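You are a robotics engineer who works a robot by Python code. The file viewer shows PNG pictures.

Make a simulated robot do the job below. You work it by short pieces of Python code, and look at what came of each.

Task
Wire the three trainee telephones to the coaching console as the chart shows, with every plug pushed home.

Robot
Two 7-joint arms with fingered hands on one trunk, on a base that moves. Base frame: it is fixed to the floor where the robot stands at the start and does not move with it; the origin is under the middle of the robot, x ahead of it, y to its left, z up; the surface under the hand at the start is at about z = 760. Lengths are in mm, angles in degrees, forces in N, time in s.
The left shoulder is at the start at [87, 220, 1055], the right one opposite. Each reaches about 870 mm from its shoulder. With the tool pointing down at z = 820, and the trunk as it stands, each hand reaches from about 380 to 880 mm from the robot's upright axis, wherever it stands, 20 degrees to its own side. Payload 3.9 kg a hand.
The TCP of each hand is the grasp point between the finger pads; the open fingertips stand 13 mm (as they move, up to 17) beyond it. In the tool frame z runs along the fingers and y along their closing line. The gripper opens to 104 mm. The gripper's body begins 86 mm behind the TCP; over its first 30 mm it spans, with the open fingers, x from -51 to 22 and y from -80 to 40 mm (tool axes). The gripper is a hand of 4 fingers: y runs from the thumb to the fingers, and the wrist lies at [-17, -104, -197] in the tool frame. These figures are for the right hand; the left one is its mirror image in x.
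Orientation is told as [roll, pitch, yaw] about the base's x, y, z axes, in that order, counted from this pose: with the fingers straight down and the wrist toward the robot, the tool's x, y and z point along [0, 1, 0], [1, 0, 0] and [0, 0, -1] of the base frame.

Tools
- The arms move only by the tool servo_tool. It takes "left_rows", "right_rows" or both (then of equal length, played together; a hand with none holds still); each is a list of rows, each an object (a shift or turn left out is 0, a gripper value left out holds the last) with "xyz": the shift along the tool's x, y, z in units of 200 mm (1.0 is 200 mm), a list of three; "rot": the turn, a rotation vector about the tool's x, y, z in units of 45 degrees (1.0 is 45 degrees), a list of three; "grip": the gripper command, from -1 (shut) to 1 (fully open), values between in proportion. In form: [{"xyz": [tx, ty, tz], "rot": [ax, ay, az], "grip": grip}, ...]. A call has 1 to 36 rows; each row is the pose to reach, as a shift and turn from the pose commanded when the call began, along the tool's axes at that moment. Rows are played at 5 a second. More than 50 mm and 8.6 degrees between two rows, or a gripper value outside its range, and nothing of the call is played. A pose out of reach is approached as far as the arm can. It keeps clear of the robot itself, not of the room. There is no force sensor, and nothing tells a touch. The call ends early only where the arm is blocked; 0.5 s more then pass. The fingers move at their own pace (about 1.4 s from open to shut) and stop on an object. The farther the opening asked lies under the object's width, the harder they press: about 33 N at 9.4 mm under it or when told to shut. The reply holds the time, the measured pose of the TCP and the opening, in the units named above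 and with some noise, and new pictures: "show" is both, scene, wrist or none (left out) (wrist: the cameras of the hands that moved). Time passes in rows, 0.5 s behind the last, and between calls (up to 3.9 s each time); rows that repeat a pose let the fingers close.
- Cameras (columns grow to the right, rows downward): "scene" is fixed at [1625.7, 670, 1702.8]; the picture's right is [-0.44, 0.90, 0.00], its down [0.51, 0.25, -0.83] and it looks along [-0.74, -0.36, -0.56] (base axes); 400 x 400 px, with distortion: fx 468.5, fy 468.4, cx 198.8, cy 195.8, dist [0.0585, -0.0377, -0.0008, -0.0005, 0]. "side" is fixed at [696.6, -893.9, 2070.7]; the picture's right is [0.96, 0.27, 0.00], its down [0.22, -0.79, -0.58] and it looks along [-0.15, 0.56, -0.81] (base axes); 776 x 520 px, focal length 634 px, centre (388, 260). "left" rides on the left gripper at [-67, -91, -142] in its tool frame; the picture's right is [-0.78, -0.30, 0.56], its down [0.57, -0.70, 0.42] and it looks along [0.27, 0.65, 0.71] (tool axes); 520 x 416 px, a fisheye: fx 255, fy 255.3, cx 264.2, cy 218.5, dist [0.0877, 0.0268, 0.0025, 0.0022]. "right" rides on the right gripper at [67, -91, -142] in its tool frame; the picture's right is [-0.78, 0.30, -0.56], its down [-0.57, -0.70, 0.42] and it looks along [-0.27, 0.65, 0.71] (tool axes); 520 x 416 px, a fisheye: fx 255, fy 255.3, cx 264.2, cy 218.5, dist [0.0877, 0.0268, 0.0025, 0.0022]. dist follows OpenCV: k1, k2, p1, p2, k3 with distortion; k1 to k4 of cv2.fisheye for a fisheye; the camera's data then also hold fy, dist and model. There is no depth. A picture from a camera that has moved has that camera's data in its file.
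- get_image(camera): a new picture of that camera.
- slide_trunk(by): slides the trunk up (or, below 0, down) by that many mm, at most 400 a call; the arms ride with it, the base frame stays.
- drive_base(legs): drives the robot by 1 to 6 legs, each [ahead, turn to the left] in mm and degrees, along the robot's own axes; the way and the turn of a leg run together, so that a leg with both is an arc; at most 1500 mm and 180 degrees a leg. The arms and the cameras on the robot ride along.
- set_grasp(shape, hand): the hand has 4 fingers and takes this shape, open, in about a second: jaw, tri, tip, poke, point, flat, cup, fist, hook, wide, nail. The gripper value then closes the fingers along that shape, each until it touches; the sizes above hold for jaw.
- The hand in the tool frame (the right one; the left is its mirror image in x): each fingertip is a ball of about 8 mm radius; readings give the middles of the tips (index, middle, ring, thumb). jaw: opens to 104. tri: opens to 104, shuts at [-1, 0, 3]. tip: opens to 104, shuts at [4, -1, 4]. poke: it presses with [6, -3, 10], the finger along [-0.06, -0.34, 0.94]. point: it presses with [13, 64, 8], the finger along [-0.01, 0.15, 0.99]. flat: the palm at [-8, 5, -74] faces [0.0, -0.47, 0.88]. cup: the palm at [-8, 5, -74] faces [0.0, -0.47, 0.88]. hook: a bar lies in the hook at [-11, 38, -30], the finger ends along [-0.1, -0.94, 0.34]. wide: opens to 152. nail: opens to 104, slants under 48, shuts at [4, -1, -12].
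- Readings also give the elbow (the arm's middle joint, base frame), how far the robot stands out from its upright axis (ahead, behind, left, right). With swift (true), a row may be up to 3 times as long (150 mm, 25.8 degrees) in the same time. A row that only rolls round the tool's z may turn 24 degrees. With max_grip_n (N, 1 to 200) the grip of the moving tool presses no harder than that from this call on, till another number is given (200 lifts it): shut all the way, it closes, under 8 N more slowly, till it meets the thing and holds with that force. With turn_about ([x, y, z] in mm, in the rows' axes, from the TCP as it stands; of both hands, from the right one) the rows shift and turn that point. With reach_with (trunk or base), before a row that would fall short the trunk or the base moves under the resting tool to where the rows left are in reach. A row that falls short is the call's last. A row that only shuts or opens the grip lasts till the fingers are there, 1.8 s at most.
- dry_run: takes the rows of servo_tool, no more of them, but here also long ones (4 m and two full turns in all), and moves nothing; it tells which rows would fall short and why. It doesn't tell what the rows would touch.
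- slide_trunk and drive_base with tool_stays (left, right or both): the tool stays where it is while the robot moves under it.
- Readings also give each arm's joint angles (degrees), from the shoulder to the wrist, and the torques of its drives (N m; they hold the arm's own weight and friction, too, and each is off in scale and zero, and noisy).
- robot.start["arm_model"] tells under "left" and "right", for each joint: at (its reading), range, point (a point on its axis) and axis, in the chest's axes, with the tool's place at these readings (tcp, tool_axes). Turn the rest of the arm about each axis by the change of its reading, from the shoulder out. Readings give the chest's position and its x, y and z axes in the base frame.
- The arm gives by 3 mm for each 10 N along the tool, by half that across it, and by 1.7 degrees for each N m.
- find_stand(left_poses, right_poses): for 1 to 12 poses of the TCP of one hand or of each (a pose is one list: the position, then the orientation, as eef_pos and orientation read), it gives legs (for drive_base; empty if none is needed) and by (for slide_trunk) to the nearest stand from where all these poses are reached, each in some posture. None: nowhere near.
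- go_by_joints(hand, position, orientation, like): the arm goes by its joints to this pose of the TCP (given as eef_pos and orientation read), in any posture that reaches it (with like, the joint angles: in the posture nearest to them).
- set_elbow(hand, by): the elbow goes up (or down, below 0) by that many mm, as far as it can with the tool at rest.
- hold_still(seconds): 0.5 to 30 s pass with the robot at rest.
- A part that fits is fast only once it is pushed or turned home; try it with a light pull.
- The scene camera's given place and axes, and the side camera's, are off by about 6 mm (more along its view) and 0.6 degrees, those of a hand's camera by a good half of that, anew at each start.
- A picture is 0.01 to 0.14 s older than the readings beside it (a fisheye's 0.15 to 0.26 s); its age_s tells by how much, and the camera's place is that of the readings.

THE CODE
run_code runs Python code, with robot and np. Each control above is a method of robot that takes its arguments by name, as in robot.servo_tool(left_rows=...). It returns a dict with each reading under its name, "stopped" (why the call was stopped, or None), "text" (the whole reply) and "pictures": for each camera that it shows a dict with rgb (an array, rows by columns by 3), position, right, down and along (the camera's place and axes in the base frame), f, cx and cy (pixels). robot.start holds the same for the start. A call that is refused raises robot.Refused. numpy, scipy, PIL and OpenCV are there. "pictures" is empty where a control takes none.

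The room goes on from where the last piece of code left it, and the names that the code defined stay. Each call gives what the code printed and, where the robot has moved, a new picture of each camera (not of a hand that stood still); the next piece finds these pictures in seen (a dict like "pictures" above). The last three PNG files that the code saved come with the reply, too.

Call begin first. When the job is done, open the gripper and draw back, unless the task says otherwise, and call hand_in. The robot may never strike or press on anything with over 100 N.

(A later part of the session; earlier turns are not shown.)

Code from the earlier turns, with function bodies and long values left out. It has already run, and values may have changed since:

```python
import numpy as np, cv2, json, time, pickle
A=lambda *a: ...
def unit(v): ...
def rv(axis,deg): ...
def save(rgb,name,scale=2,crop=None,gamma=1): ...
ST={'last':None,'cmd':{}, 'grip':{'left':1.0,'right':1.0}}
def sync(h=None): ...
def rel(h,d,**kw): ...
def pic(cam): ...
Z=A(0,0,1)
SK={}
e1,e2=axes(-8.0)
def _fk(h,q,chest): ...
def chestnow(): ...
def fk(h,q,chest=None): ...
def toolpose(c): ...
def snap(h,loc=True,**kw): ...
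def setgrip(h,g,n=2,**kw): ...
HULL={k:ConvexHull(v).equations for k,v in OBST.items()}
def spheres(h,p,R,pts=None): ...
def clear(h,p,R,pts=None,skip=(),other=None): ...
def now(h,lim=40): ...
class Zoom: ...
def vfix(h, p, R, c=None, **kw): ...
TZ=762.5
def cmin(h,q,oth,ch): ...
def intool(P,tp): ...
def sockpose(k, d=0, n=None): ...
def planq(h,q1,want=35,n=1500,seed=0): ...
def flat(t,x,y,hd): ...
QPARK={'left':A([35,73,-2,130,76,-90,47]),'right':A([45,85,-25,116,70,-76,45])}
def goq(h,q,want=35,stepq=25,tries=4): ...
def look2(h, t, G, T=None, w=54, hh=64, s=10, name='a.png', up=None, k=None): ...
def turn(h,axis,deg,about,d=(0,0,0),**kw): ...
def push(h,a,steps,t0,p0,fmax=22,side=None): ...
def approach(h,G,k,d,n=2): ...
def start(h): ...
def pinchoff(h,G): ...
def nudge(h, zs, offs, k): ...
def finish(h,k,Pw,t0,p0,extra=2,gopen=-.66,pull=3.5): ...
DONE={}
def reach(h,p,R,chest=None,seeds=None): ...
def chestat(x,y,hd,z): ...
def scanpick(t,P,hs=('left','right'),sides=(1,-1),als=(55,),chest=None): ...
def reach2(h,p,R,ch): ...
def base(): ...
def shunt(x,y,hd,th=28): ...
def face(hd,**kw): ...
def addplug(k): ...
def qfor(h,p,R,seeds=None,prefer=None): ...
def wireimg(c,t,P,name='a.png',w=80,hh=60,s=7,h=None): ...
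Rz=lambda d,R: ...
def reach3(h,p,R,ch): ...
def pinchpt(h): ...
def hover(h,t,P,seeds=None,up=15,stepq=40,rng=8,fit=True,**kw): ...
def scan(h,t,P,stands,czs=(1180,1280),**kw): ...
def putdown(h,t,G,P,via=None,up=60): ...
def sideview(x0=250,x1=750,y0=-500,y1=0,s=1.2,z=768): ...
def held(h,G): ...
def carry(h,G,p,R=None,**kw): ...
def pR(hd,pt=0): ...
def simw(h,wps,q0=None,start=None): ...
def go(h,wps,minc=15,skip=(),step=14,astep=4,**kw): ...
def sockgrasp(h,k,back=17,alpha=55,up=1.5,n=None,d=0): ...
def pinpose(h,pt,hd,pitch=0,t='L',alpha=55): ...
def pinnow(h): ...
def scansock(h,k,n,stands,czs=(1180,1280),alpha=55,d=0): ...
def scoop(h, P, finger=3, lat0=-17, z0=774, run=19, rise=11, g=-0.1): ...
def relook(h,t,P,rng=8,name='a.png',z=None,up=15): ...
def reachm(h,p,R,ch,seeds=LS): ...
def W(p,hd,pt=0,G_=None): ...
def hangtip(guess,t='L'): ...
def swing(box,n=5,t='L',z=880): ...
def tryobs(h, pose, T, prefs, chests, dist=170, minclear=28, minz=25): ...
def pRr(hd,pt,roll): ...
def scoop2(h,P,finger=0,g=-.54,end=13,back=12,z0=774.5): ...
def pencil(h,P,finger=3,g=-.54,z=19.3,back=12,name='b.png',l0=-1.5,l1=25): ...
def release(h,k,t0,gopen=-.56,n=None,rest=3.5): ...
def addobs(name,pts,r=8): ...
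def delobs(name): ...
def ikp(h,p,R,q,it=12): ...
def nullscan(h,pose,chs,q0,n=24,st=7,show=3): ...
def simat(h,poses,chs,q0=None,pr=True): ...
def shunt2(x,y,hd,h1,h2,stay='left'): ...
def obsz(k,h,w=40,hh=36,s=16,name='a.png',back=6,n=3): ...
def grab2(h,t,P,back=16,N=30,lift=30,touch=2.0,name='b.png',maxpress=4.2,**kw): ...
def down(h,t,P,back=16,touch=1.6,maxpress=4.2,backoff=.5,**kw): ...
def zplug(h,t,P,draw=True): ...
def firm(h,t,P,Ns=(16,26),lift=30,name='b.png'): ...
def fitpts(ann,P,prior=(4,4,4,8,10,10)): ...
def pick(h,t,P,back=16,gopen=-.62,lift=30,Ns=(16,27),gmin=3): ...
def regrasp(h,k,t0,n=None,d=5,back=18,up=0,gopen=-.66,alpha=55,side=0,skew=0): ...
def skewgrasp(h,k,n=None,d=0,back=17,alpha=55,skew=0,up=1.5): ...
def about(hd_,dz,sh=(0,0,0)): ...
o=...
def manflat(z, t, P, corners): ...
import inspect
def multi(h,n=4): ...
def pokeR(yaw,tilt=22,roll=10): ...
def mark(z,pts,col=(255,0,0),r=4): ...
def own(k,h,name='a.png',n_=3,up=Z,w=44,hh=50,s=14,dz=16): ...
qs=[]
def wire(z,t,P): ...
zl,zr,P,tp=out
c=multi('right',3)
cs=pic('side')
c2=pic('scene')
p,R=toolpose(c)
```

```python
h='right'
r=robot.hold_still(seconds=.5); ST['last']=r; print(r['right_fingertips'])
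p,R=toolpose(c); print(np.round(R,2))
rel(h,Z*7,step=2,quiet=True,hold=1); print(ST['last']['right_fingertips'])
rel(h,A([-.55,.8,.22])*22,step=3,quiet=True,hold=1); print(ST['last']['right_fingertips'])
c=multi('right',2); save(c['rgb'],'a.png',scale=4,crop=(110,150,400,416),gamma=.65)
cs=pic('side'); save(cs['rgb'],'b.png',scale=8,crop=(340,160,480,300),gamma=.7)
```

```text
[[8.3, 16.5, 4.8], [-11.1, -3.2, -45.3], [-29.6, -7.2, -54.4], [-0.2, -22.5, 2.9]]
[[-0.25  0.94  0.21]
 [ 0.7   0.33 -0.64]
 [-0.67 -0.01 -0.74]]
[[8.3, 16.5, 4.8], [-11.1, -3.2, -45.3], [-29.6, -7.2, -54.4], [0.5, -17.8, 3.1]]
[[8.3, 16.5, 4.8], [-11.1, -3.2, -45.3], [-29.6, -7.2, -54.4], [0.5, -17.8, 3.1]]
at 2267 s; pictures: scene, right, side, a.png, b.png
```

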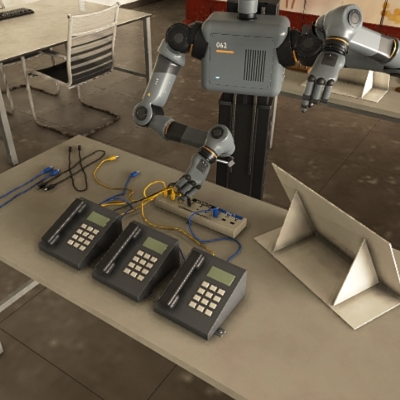

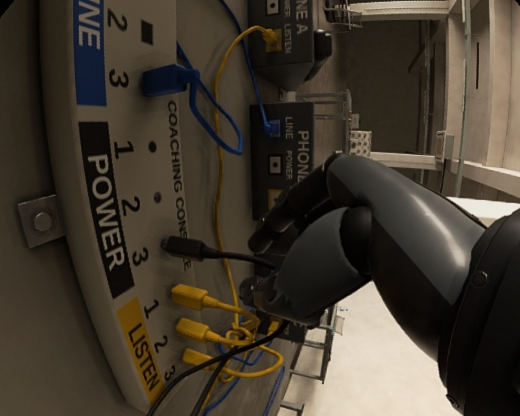

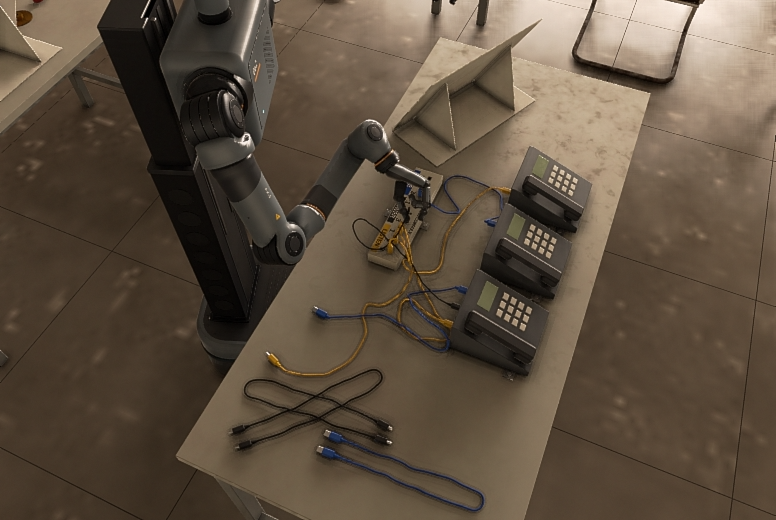

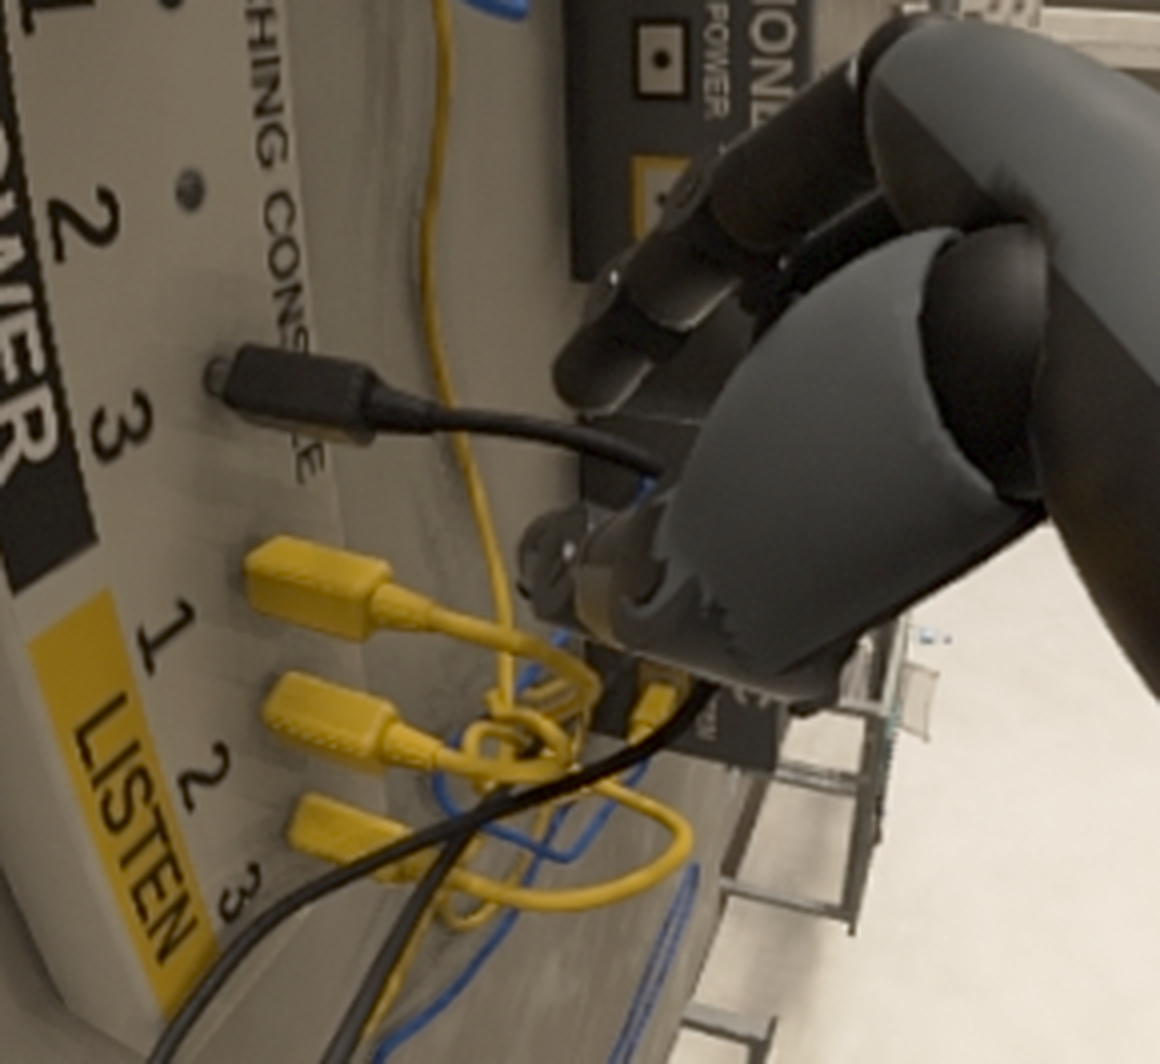

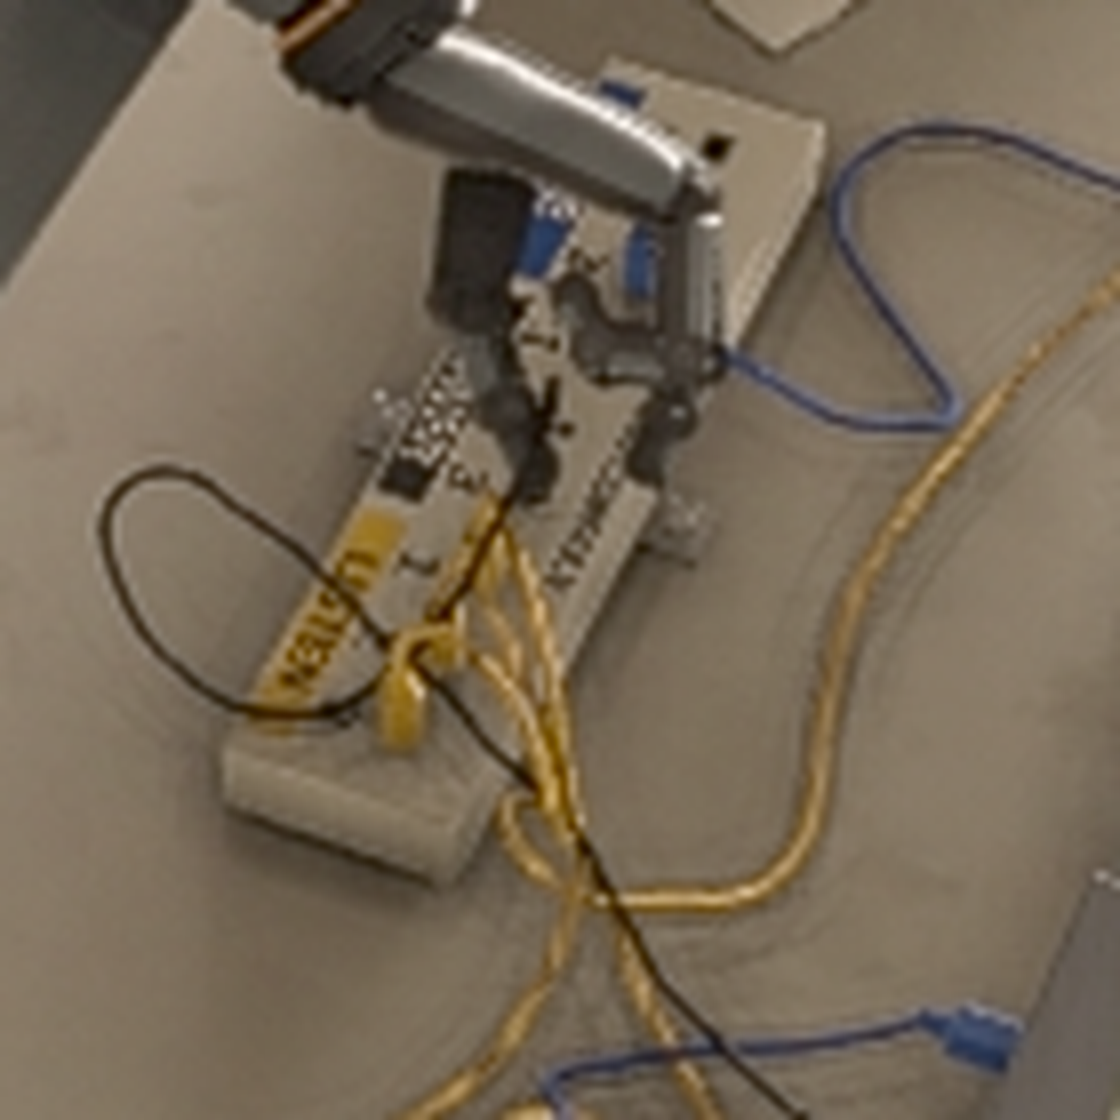

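```python
rel(h,A([-.62,.78,.05])*22,step=3,quiet=True,hold=1)
c=snap('right',verbose=False); save(c['rgb'],'a.png',scale=3,crop=(110,150,400,416),gamma=.65)
rel(h,A([-.72,.68,.1])*25,step=4,quiet=True,hold=1); print(ST['last']['right_fingertips'])
c=multi('right',2); save(c['rgb'],'c.png',scale=3,crop=(110,150,400,416),gamma=.65)
cs=pic('side'); save(cs['rgb'],'b.png',scale=8,crop=(340,160,480,300),gamma=.7)
print({k_:v for k_,v in clear(h,*ST['cmd'][h]).items() if v[0]<40}, ST['cmd'][h][0])
```

```text
[[8.3, 16.5, 4.8], [-11.1, -3.2, -45.3], [-29.6, -7.2, -54.4], [0.5, -17.8, 3.1]]
{'plugKY1': (25, 'hand5'), 'plugKL3': (24, 'hand3'), 'arch': (37, 'hand5'), 'archB': (25, 'hand2'), 'cordK': (6, 'hand0'), 'plugKP3': (8, 'hand0')} [455.96 112.36 857.44]
at 2272 s; pictures: scene, right, side, a.png, c.png, b.png
```

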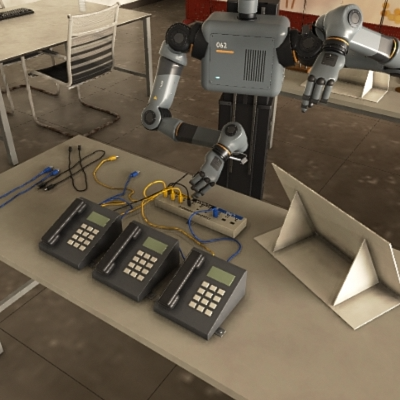

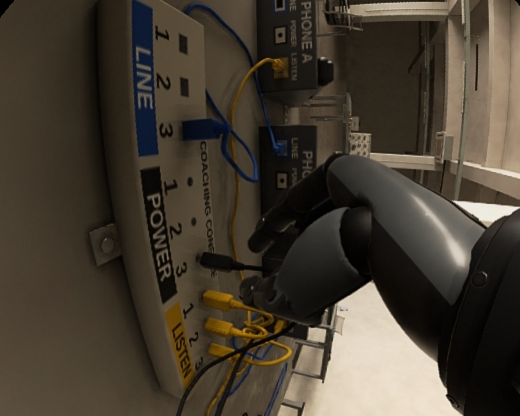

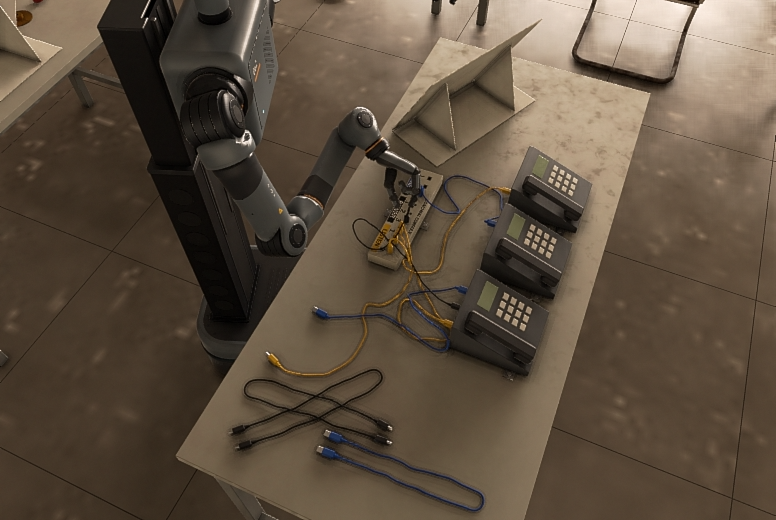

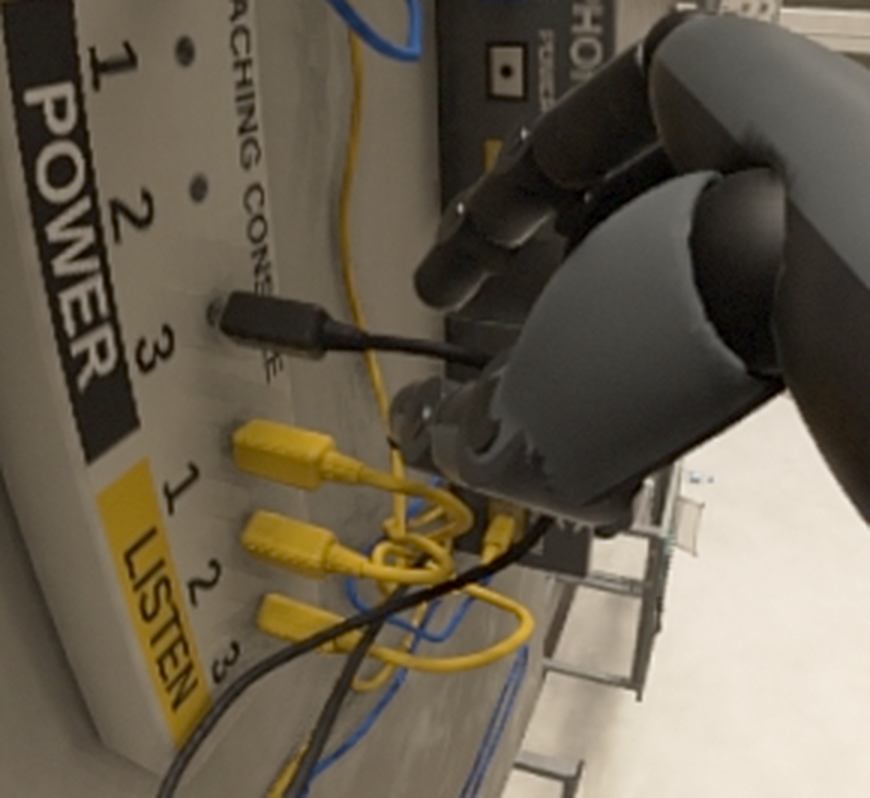

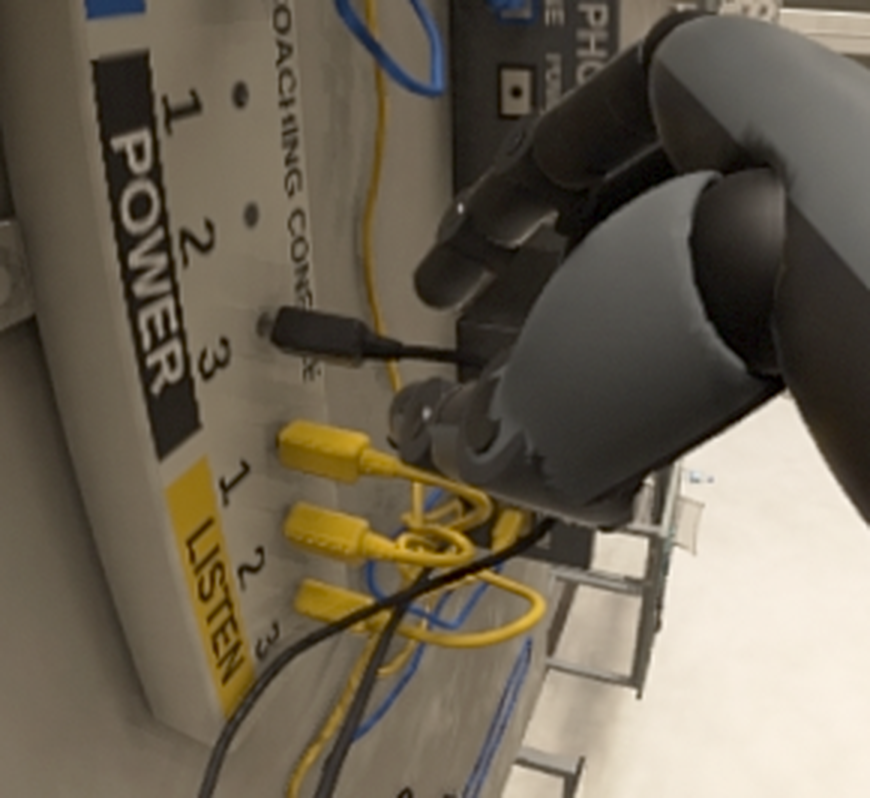

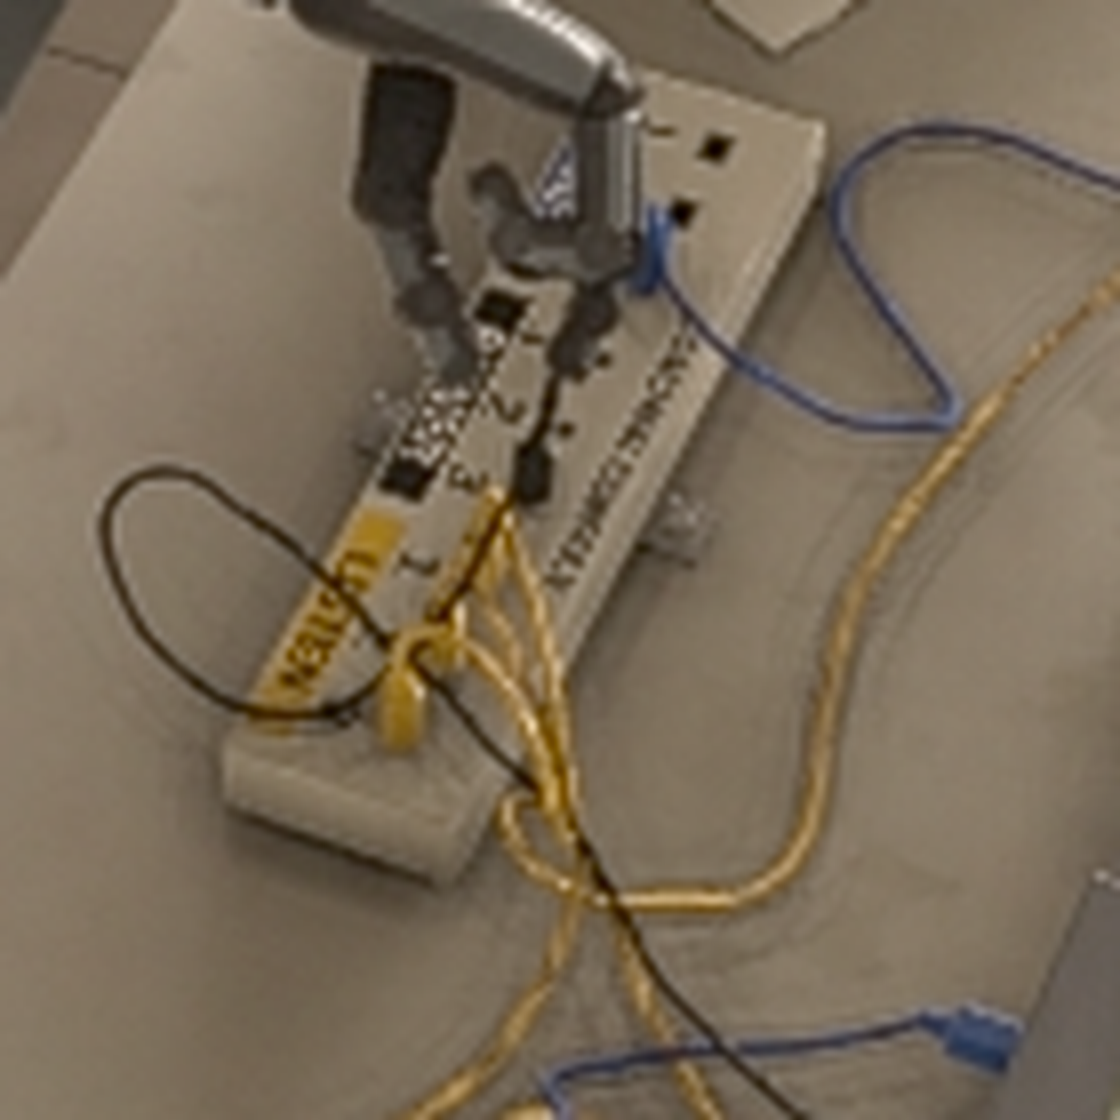

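```python
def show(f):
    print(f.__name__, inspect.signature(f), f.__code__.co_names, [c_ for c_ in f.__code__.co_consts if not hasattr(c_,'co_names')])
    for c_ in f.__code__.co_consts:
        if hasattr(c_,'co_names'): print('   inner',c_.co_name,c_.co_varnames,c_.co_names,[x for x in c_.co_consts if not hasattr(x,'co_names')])
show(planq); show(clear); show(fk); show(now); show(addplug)
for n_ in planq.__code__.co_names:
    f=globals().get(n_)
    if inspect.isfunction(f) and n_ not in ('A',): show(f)
```

```text
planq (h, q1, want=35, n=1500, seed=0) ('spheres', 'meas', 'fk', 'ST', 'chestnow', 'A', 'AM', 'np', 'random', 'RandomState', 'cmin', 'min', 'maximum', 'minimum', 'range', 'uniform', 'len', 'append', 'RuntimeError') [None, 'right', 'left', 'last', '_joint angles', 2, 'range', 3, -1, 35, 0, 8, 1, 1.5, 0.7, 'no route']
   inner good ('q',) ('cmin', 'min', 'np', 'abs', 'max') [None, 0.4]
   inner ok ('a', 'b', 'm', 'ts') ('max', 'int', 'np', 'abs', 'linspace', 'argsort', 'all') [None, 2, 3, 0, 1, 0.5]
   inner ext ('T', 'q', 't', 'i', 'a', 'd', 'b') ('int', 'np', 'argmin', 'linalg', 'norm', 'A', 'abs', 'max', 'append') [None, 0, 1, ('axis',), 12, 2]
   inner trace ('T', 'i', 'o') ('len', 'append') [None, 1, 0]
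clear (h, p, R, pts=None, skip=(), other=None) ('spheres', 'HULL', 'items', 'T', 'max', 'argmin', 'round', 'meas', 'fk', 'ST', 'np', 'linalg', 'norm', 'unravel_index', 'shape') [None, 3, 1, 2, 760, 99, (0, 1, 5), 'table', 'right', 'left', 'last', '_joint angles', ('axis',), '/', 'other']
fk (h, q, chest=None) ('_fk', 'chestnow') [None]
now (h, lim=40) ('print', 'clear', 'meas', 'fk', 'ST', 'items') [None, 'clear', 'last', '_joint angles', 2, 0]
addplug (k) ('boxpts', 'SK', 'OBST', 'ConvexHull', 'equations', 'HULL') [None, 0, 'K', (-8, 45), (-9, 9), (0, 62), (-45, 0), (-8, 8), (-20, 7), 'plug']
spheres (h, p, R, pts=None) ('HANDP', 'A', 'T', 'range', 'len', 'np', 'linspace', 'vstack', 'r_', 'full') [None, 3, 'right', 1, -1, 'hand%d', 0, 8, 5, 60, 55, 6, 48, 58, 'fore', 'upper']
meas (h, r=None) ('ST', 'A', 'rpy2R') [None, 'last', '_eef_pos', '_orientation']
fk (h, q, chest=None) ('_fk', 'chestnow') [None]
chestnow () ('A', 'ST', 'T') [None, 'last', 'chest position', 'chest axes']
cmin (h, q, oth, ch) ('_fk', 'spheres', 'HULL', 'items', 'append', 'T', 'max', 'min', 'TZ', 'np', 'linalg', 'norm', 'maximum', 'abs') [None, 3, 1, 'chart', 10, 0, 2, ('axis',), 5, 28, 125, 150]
at 2272 s; pictures: none, as the robot has not moved
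```

```python
o=fk('right',A(ST['last']['right_joint angles'])); print([np.shape(x) for x in o])
sp=spheres('right',*o[:3]); print([np.shape(x) for x in sp], [type(x) for x in sp])
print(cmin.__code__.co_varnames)
ol=fk('left',A(ST['last']['left_joint angles'])); oth=spheres('left',*ol[:3])
q_=A([9.2,12.1,-80.1,101.2,-59.9,-104.8,43.8])
try: print(cmin('right',q_,oth,chestnow()))
except Exception as e: print('E',e)
print(clear('right',*fk('right',q_)[:3]))
print(np.round(sp[0] if not isinstance(sp[0],list) else sp[1]))
```

```text
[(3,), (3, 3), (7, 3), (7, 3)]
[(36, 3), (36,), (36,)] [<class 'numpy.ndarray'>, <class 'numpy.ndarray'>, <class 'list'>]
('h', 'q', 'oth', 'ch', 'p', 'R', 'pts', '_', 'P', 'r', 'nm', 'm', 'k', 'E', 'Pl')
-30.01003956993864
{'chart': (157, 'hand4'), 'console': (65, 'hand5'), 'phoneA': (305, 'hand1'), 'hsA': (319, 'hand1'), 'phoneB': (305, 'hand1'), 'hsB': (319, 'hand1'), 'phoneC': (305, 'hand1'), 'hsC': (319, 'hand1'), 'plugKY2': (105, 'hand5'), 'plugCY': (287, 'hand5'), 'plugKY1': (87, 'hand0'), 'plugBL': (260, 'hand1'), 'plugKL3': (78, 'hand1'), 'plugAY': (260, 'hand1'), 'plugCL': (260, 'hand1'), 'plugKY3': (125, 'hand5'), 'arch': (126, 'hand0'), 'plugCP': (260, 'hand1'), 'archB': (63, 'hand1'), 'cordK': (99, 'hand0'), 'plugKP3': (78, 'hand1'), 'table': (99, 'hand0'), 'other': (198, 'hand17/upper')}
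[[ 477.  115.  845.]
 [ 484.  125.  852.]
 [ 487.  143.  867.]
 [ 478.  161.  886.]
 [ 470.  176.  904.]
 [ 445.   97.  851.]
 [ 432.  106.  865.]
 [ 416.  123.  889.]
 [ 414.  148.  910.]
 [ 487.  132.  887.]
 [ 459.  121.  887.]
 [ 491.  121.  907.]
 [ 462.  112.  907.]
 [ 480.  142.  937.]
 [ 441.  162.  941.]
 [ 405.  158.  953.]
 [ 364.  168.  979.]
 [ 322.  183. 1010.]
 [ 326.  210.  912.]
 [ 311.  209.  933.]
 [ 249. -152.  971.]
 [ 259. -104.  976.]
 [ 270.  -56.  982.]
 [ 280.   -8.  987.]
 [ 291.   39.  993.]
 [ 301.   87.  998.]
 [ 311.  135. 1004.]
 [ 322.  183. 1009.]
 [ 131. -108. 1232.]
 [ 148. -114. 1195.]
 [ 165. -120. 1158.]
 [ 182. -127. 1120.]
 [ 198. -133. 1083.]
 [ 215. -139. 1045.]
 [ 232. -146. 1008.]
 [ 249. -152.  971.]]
at 2272 s; pictures: none, as the robot has not moved
```

```python
if 'cmin_old' not in globals(): cmin_old=cmin; goq_old=goq
def cscene(h,q,oth,ch):
    p,R,pts,_=_fk(h,q,ch); P_,r_,nm=spheres(h,p,R,pts)
    m=[((P_@E[:,:3].T+E[:,3]).max(1)-r_).min()-(10 if k_=='chart' else 0) for k_,E in HULL.items()]
    m.append((P_[:,2]-r_-TZ).min())
    m.append((np.linalg.norm(P_[:,None]-oth[0][None],axis=2)-r_[:,None]-oth[1][None]).min())
    return min(m)
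def cmin(h,q,oth,ch):
    s=cscene(h,q,oth,ch); o_=cmin_old(h,q,oth,ch)
    return min(s,o_+60) if o_<s-8 else min(s,o_)
print(cmin('right',q_,oth,chestnow()), cscene('right',q_,oth,chestnow()))
def qprofile(h,q1,want=30):
    o_='left' if h=='right' else 'right'; ot=spheres(o_,*fk(o_,A(ST['last'][o_+'_joint angles']))[:3]); ch=chestnow()
    pl=planq(h,q1,want,seed=0); print(type(pl),len(pl),[np.shape(x) for x in pl])
    return pl
pl=qprofile('right',QPARK['right'])
print(pl)
```

```text
29.98996043006136 63.227341727770636
<class 'tuple'> 2 [(2, 7), ()]
([array([ 27.09,  18.95, -54.92, 102.85, -24.67, -94.24,  33.21]), array([ 45.,  85., -25., 116.,  70., -76.,  45.])], np.float64(-1.0898092434895545))
at 2272 s; pictures: none, as the robot has not moved
```

```python
def goq(h,q,want=30,minstart=16,**kw):
    o_='left' if h=='right' else 'right'; ot=spheres(o_,*fk(o_,A(ST['last'][o_+'_joint angles']))[:3]); ch=chestnow()
    q0=A(ST['last'][h+'_joint angles']); s0=cscene(h,q0,ot,ch); s1=cscene(h,A(q),ot,ch)
    pl,_=planq(h,A(q),want,seed=0); worst=999; zmin=9999
    for a_,b_ in zip(pl[:-1],pl[1:]):
        for f_ in np.linspace(0,1,max(3,int(np.abs(b_-a_).max()/2.5))):
            qq=a_+(b_-a_)*f_; worst=min(worst,cscene(h,qq,ot,ch)); zmin=min(zmin,_fk(h,qq,ch)[0][2])
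    z0=_fk(h,q0,ch)[0][2]; z1=_fk(h,A(q),ch)[0][2]
    print('goq guard start %.0f goal %.0f worst %.0f z %.0f/%.0f min %.0f'%(s0,s1,worst,z0,z1,zmin))
    if s0<minstart or worst<min(want,s0,s1)-4 or zmin<min(z0,z1,930)-12: raise RuntimeError('goq not played')
    return goq_old(h,q,want=want,**kw)
del DONE['KP3'],DONE['KY1']
delobs('cordK'); addobs('cordK',[SK['KP3']+Z*60,SK['KP3']+Z*105-e2*25,SK['KP3']+Z*85-e1*10-e2*70,SK['KP3']+Z*30-e1*30-e2*120,SK['KP3']+Z*10-e1*110-e2*80],r=6)
rel(h,A([-.72,.68,0])*22,step=6,quiet=True)
r=goq('left',qs[0],want=28)
cl=multi('left',3); cr=multi('right',3)
T=(SK['KP3']+SK['KY1'])/2+Z*16
zl=Zoom(cl,T,w=84,h=60,s=11,up=Z); zr=Zoom(cr,T,w=84,h=60,s=11,up=Z)
save(np.hstack([mark(zl,[SK['KP3'],SK['KY1'],SK['KY2']]),mark(zr,[SK['KP3'],SK['KY1'],SK['KY2']])]),'a.png',1)
```

```text
goq guard start 85 goal 31 worst 28 z 1215/883 min 883
goq vias 2 clear 28
left t 2281.5 pos [575.6 141.5 882.2] rpy [36.4 15.5 22.3] gap 20.1 err [ 0.37 -0.22 -0.85] [-0.18 -0.13  0.12] 
   q [ 81.8  -5.4 -94.1  49.5  61.8 -94.8  68.9] elbow [ 323.2  263.2 1172.3] stopped None
left clear {}
at 2283 s; pictures: scene, right, left, side, a.png
```

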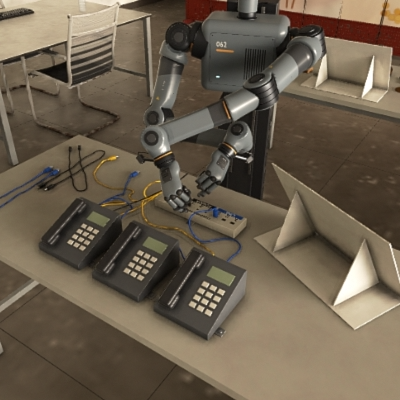

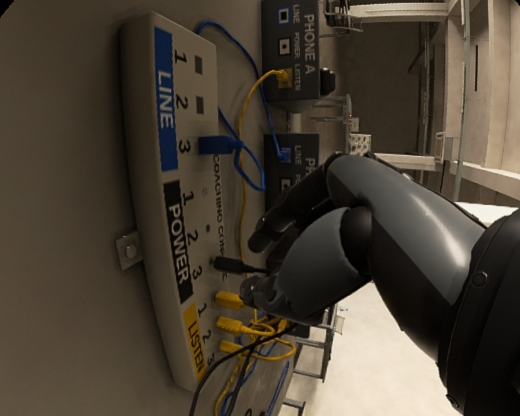

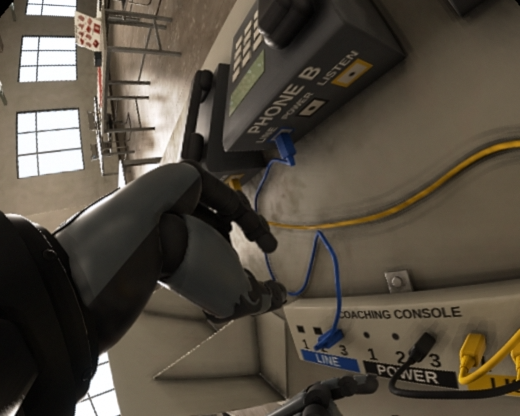

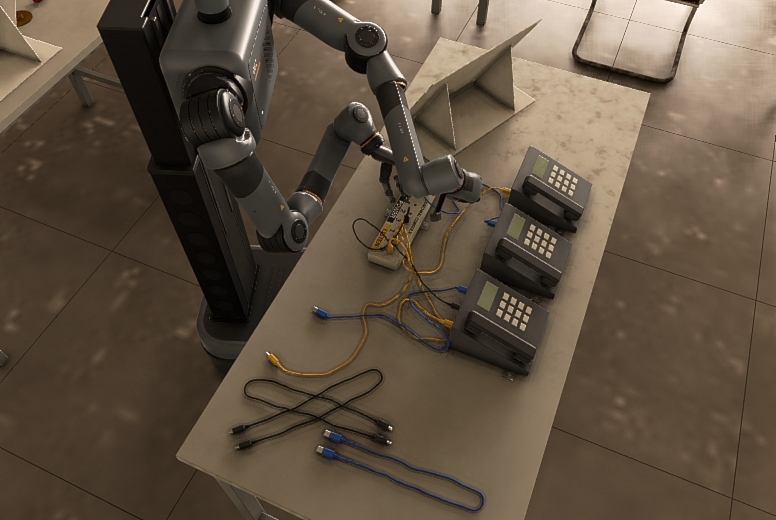

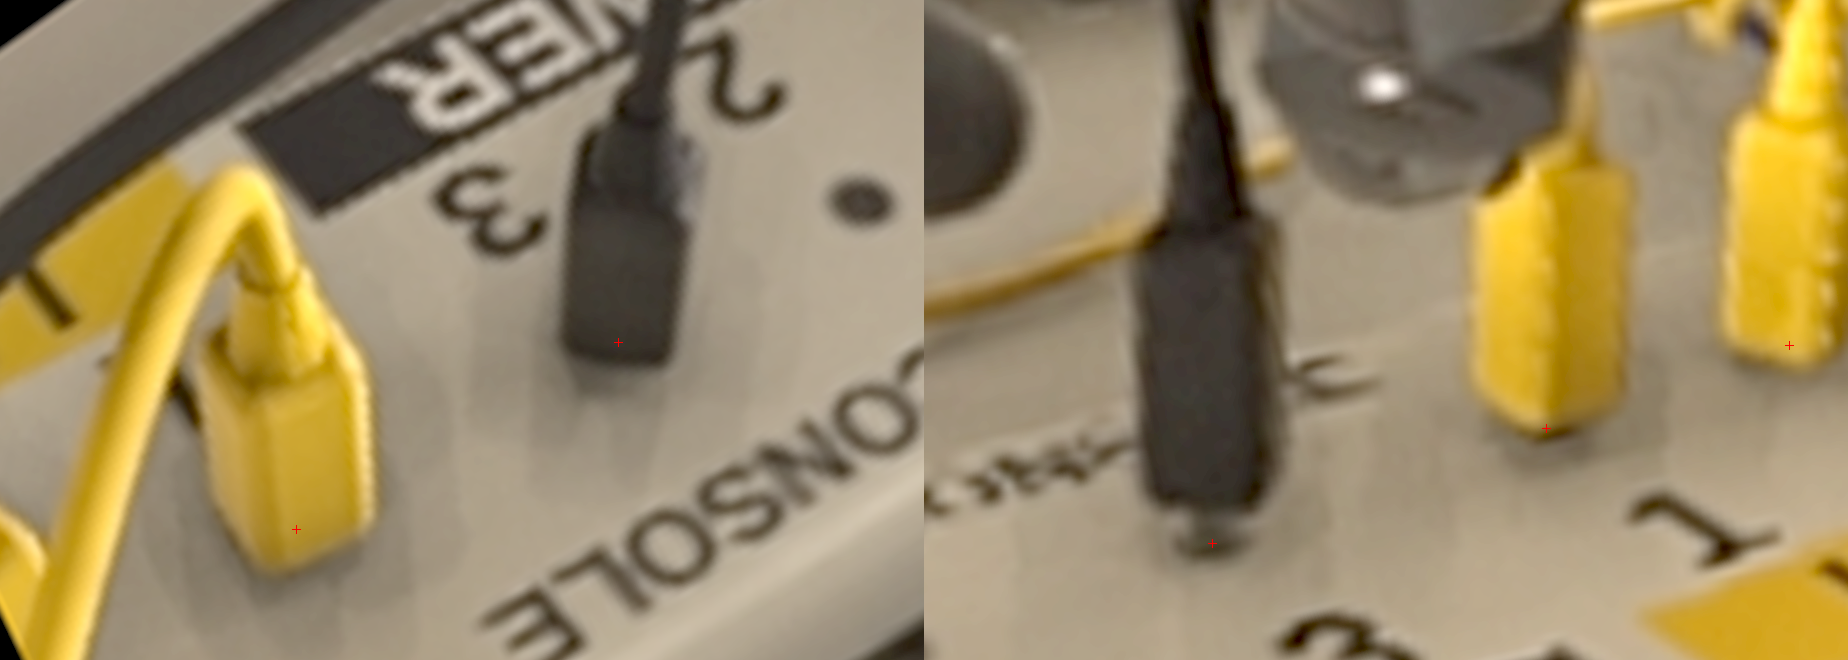

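```python
w=5.2
n=unit(A([-.71,.70,0]))
PP=fitpts([(zr,(0,-w,w),220,505),(zr,(0,w,w),335,510),(zr,(-25,-w,w),215,240),(zr,(-25,w,w),328,235),(zl,(0,w,-w),563,355),(zl,(0,-w,-w),670,362),(zl,(-25,w,-w),572,215),(zl,(-25,-w,-w),688,225),(zl,(-34,0,0),645,105),(zr,(-34,0,0),278,100)],sockpose('KP3',5,n),prior=(4,4,4,20,8,8))[:2]
print('KP3',PP[0]-SK['KP3'],np.round(PP[1],2), np.degrees(np.arctan2(PP[1][1,2],PP[1][0,2])))
w=5.0; nY=A([np.cos(np.radians(190)),np.sin(np.radians(190)),0])
PY=fitpts([(zr,(0,-w,w),622,432),(zr,(-25.5,-w,w),626,175),(zr,(0,w,w),702,400),(zr,(0,-w,-w),552,392),(zl,(0,w,-w),274,572),(zl,(-25.5,w,-w),265,402),(zl,(0,-w,-w),373,525),(zl,(-25.5,-w,-w),362,365)],sockpose('KY1',3,nY),prior=(4,4,4,30,8,8))[:2]
print('KY1',PY[0]-SK['KY1'],np.round(PY[1],2), np.degrees(np.arctan2(PY[1][1,2],PY[1][0,2])))
save(np.hstack([wire(zl,'Y',PY),wire(zr,'Y',PY)]),'a.png',1)
for hh_ in ('left','right'):
    for ang in (-60,-40,-20,-10,0,10,20,40,60):
        nn=rv(Z,ang)@(-e1)
        ps,Rs=sockgrasp(hh_,'KY1',back=18,n=nn,d=1)
        print(hh_,ang,{k_:v for k_,v in clear(hh_,ps,Rs).items() if v[0]<15 and k_ not in('archB','console','other','plugKY1','arch')})
```

```text
fit dx [-0.49  0.14 -0.73  4.85 -7.85  0.68] res mm [-0.1 -0.   0.2 -0.  -0.4 -0.9  0.4 -0.1 -0.1 -0.  -0.   0.2  0.1 -0.3  0.4 -0.2 -0.1  0.3  0.1  1.2]
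KP3 [ 0.43 -0.61  5.49] [[-0.1  -0.76 -0.64]
 [ 0.09 -0.65  0.75]
 [-0.99  0.02  0.14]] 130.48368556139718
fit dx [-0.38  0.44  0.12 16.96 -1.43  0.25] res mm [-0.3 -0.2 -0.5  0.3 -0.3 -0.   0.2  0.   0.1  0.3 -0.3  0.9 -0.7 -0.3 -0.  -1. ]
KY1 [-0.04 -0.46  3.38] [[-0.02 -0.12 -0.99]
 [-0.   -0.99  0.12]
 [-1.    0.01  0.02]] 173.03270968905298
left -60 {'plugKY2': (5, 'hand0'), 'plugKL3': (-4, 'hand15'), 'plugKP3': (-11, 'hand6'), 'cordK': (-15, 'hand9')}
left -40 {'plugKY2': (0, 'hand0'), 'plugKL3': (-2, 'hand15'), 'plugKP3': (-15, 'hand6'), 'cordK': (-23, 'hand9')}
left -20 {'plugKY2': (-4, 'hand0'), 'plugKP3': (-10, 'hand6'), 'cordK': (-26, 'hand9')}
left -10 {'plugKY2': (-5, 'hand0'), 'plugKY3': (14, 'hand2'), 'plugKP3': (-4, 'hand6'), 'cordK': (-27, 'hand9')}
left 0 {'plugKY2': (-9, 'hand1'), 'plugKY3': (9, 'hand2'), 'plugKP3': (1, 'hand6'), 'cordK': (-22, 'hand9')}
left 10 {'plugKY2': (-14, 'hand1'), 'plugKY3': (5, 'hand2'), 'plugKP3': (3, 'hand5'), 'cordK': (-22, 'hand10')}
left 20 {'plugKY2': (-15, 'hand1'), 'plugKY3': (2, 'hand2'), 'plugKP3': (4, 'hand5'), 'cordK': (-23, 'hand10')}
left 40 {'plugKY2': (-13, 'hand1'), 'plugKY3': (-2, 'hand3'), 'plugKP3': (8, 'hand5'), 'cordK': (-23, 'hand10')}
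left 60 {'plugKY2': (-11, 'hand2'), 'plugKY3': (-14, 'hand3'), 'plugKP3': (13, 'hand5'), 'cordK': (-27, 'hand7')}
right -60 {'plugKY2': (7, 'hand5'), 'plugKP3': (-17, 'hand2'), 'cordK': (-16, 'hand10')}
right -40 {'plugKY2': (2, 'hand5'), 'plugKP3': (-13, 'hand2'), 'cordK': (-19, 'hand10')}
right -20 {'plugKY2': (-2, 'hand5'), 'plugKP3': (-9, 'hand1'), 'cordK': (-26, 'hand7')}
right -10 {'plugKY2': (-3, 'hand5'), 'plugKP3': (-9, 'hand1'), 'cordK': (-28, 'hand7')}
right 0 {'plugKY2': (-4, 'hand5'), 'plugKP3': (-8, 'hand1'), 'cordK': (-27, 'hand7')}
right 10 {'plugKY2': (-4, 'hand6'), 'plugKY3': (14, 'hand6'), 'plugKP3': (-4, 'hand1'), 'cordK': (-26, 'hand7')}
right 20 {'plugKY2': (-10, 'hand6'), 'plugKY3': (10, 'hand7'), 'plugKP3': (0, 'hand1'), 'cordK': (-25, 'hand7')}
right 40 {'plugKY2': (-17, 'hand6'), 'plugKY3': (-10, 'hand7'), 'plugKP3': (6, 'hand0'), 'cordK': (-18, 'hand10')}
right 60 {'plugKY2': (-17, 'hand6'), 'plugKY3': (-17, 'hand7'), 'plugKP3': (11, 'hand0'), 'cordK': (-21, 'hand9')}
at 2283 s; pictures: a.png
```

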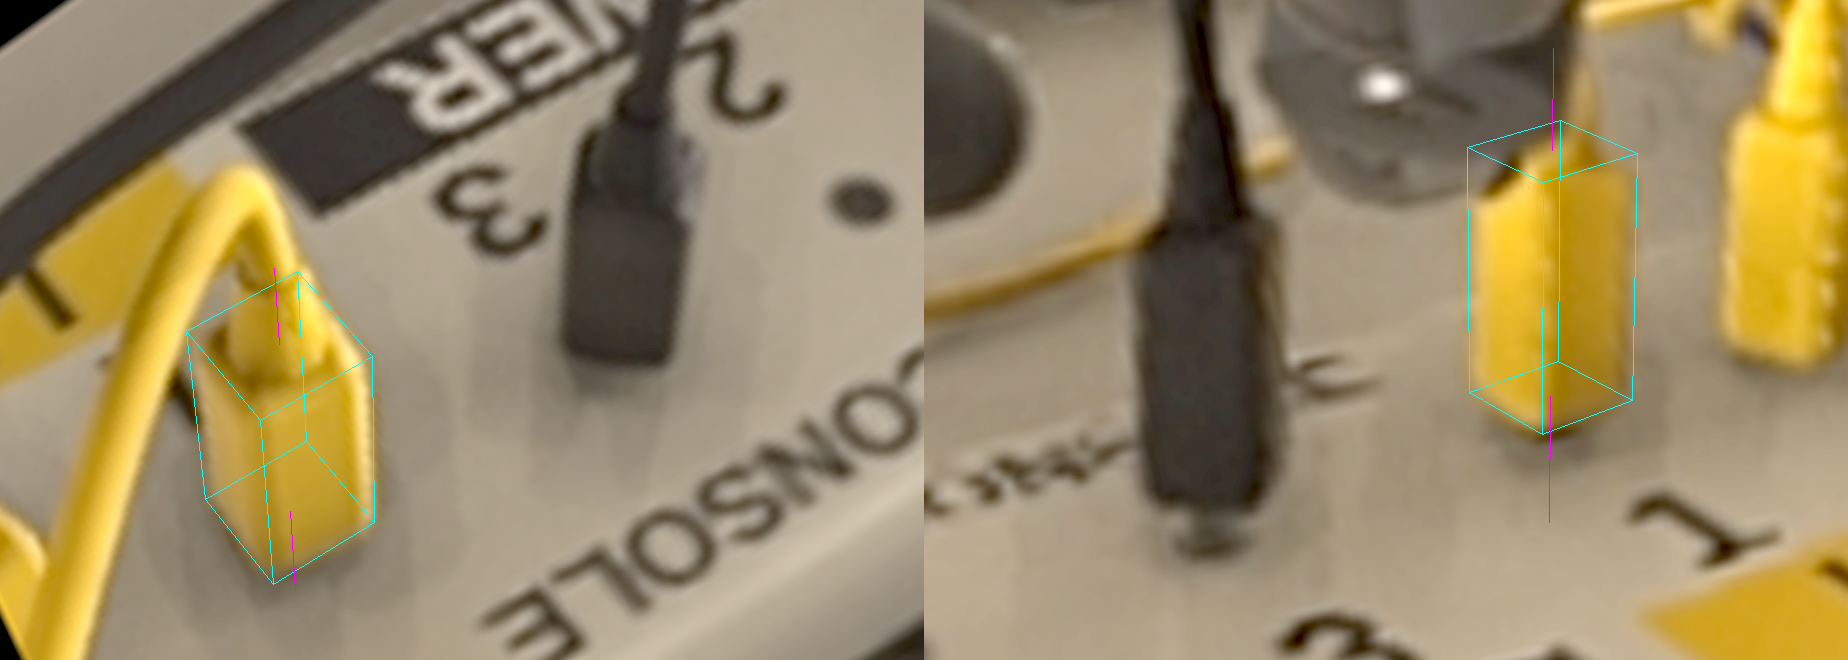

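```python
k='KP3'; t='P'; n=unit(A([PP[1][0,2],PP[1][1,2],0]))
setgrip(h,-.62,n=2,max_grip_n=200)
ps,Rs=sockgrasp(h,k,back=18,n=n,d=5.5,up=.5)
off=(PP[0]-PP[1][:,0]*18)-(SK[k]+Z*23.5); print(off); ps=ps+off
go(h,[(ps+n*32+Z*4,Rs)],skip=('cordK','plugKP3'),minc=8,step=8)
vfix(h,ps+n*16,Rs,step=4); vfix(h,ps,Rs,step=3)
G=intool(PP,(ps,Rs))
out=look2(h,t,G,T=SK[k]+Z*14,w=48,hh=54,s=13,up=Z)
```

```text
[ 2.26 -2.27 -0.18]
sim right err 0 margin 14 [  6.  18. -68.  95. -61. -88.  46.] {'console': (17, 'hand5'), 'plugKY1': (27, 'hand5'), 'plugKL3': (13, 'hand3'), 'archB': (20, 'hand2'), 'plugKP3': (15, 'hand0'), 'cordK': (17, 'hand5')}
right t 2284.9 pos [456.4 109.3 823.8] rpy [-55.1 -16.4  34.3] gap 18.9 err [ 6.25 -8.6  -3.08] [-1.14 -1.22  1.67] 
   q [ 20.3  26.3 -82.6  96.8 -47.5 -97.5  54.8] elbow [ 252.2 -176.8  981.7] stopped None
vfix d [ 3.39 -2.2  -0.59] [ 1.11  1.28 -1.6 ]
vfix d [ 10.47 -11.44  -1.43] [-0.22 -0.02  0.07]
loc right ['AL', 'AP', 'BP'] shift [-0.01 -0.18  0.46] [-0.02  0.06 -0.  ] rms 0.02
loc left ['KL1', 'KL2', 'BP', 'BY'] shift [-0.51 -0.33  1.21] [-0.08 -0.01  0.01] rms 0.04
pred left {'tip': [323.0, 481.0], 'base': [325.0, 418.0], 'rear': [331.0, 238.0], 'boot': [334.0, 156.0]}
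pred right {'tip': [293.0, 587.0], 'base': [298.0, 458.0], 'rear': [312.0, 136.0], 'boot': [317.0, 7.0]}
at 2289 s; pictures: scene, right, side, a.png
```

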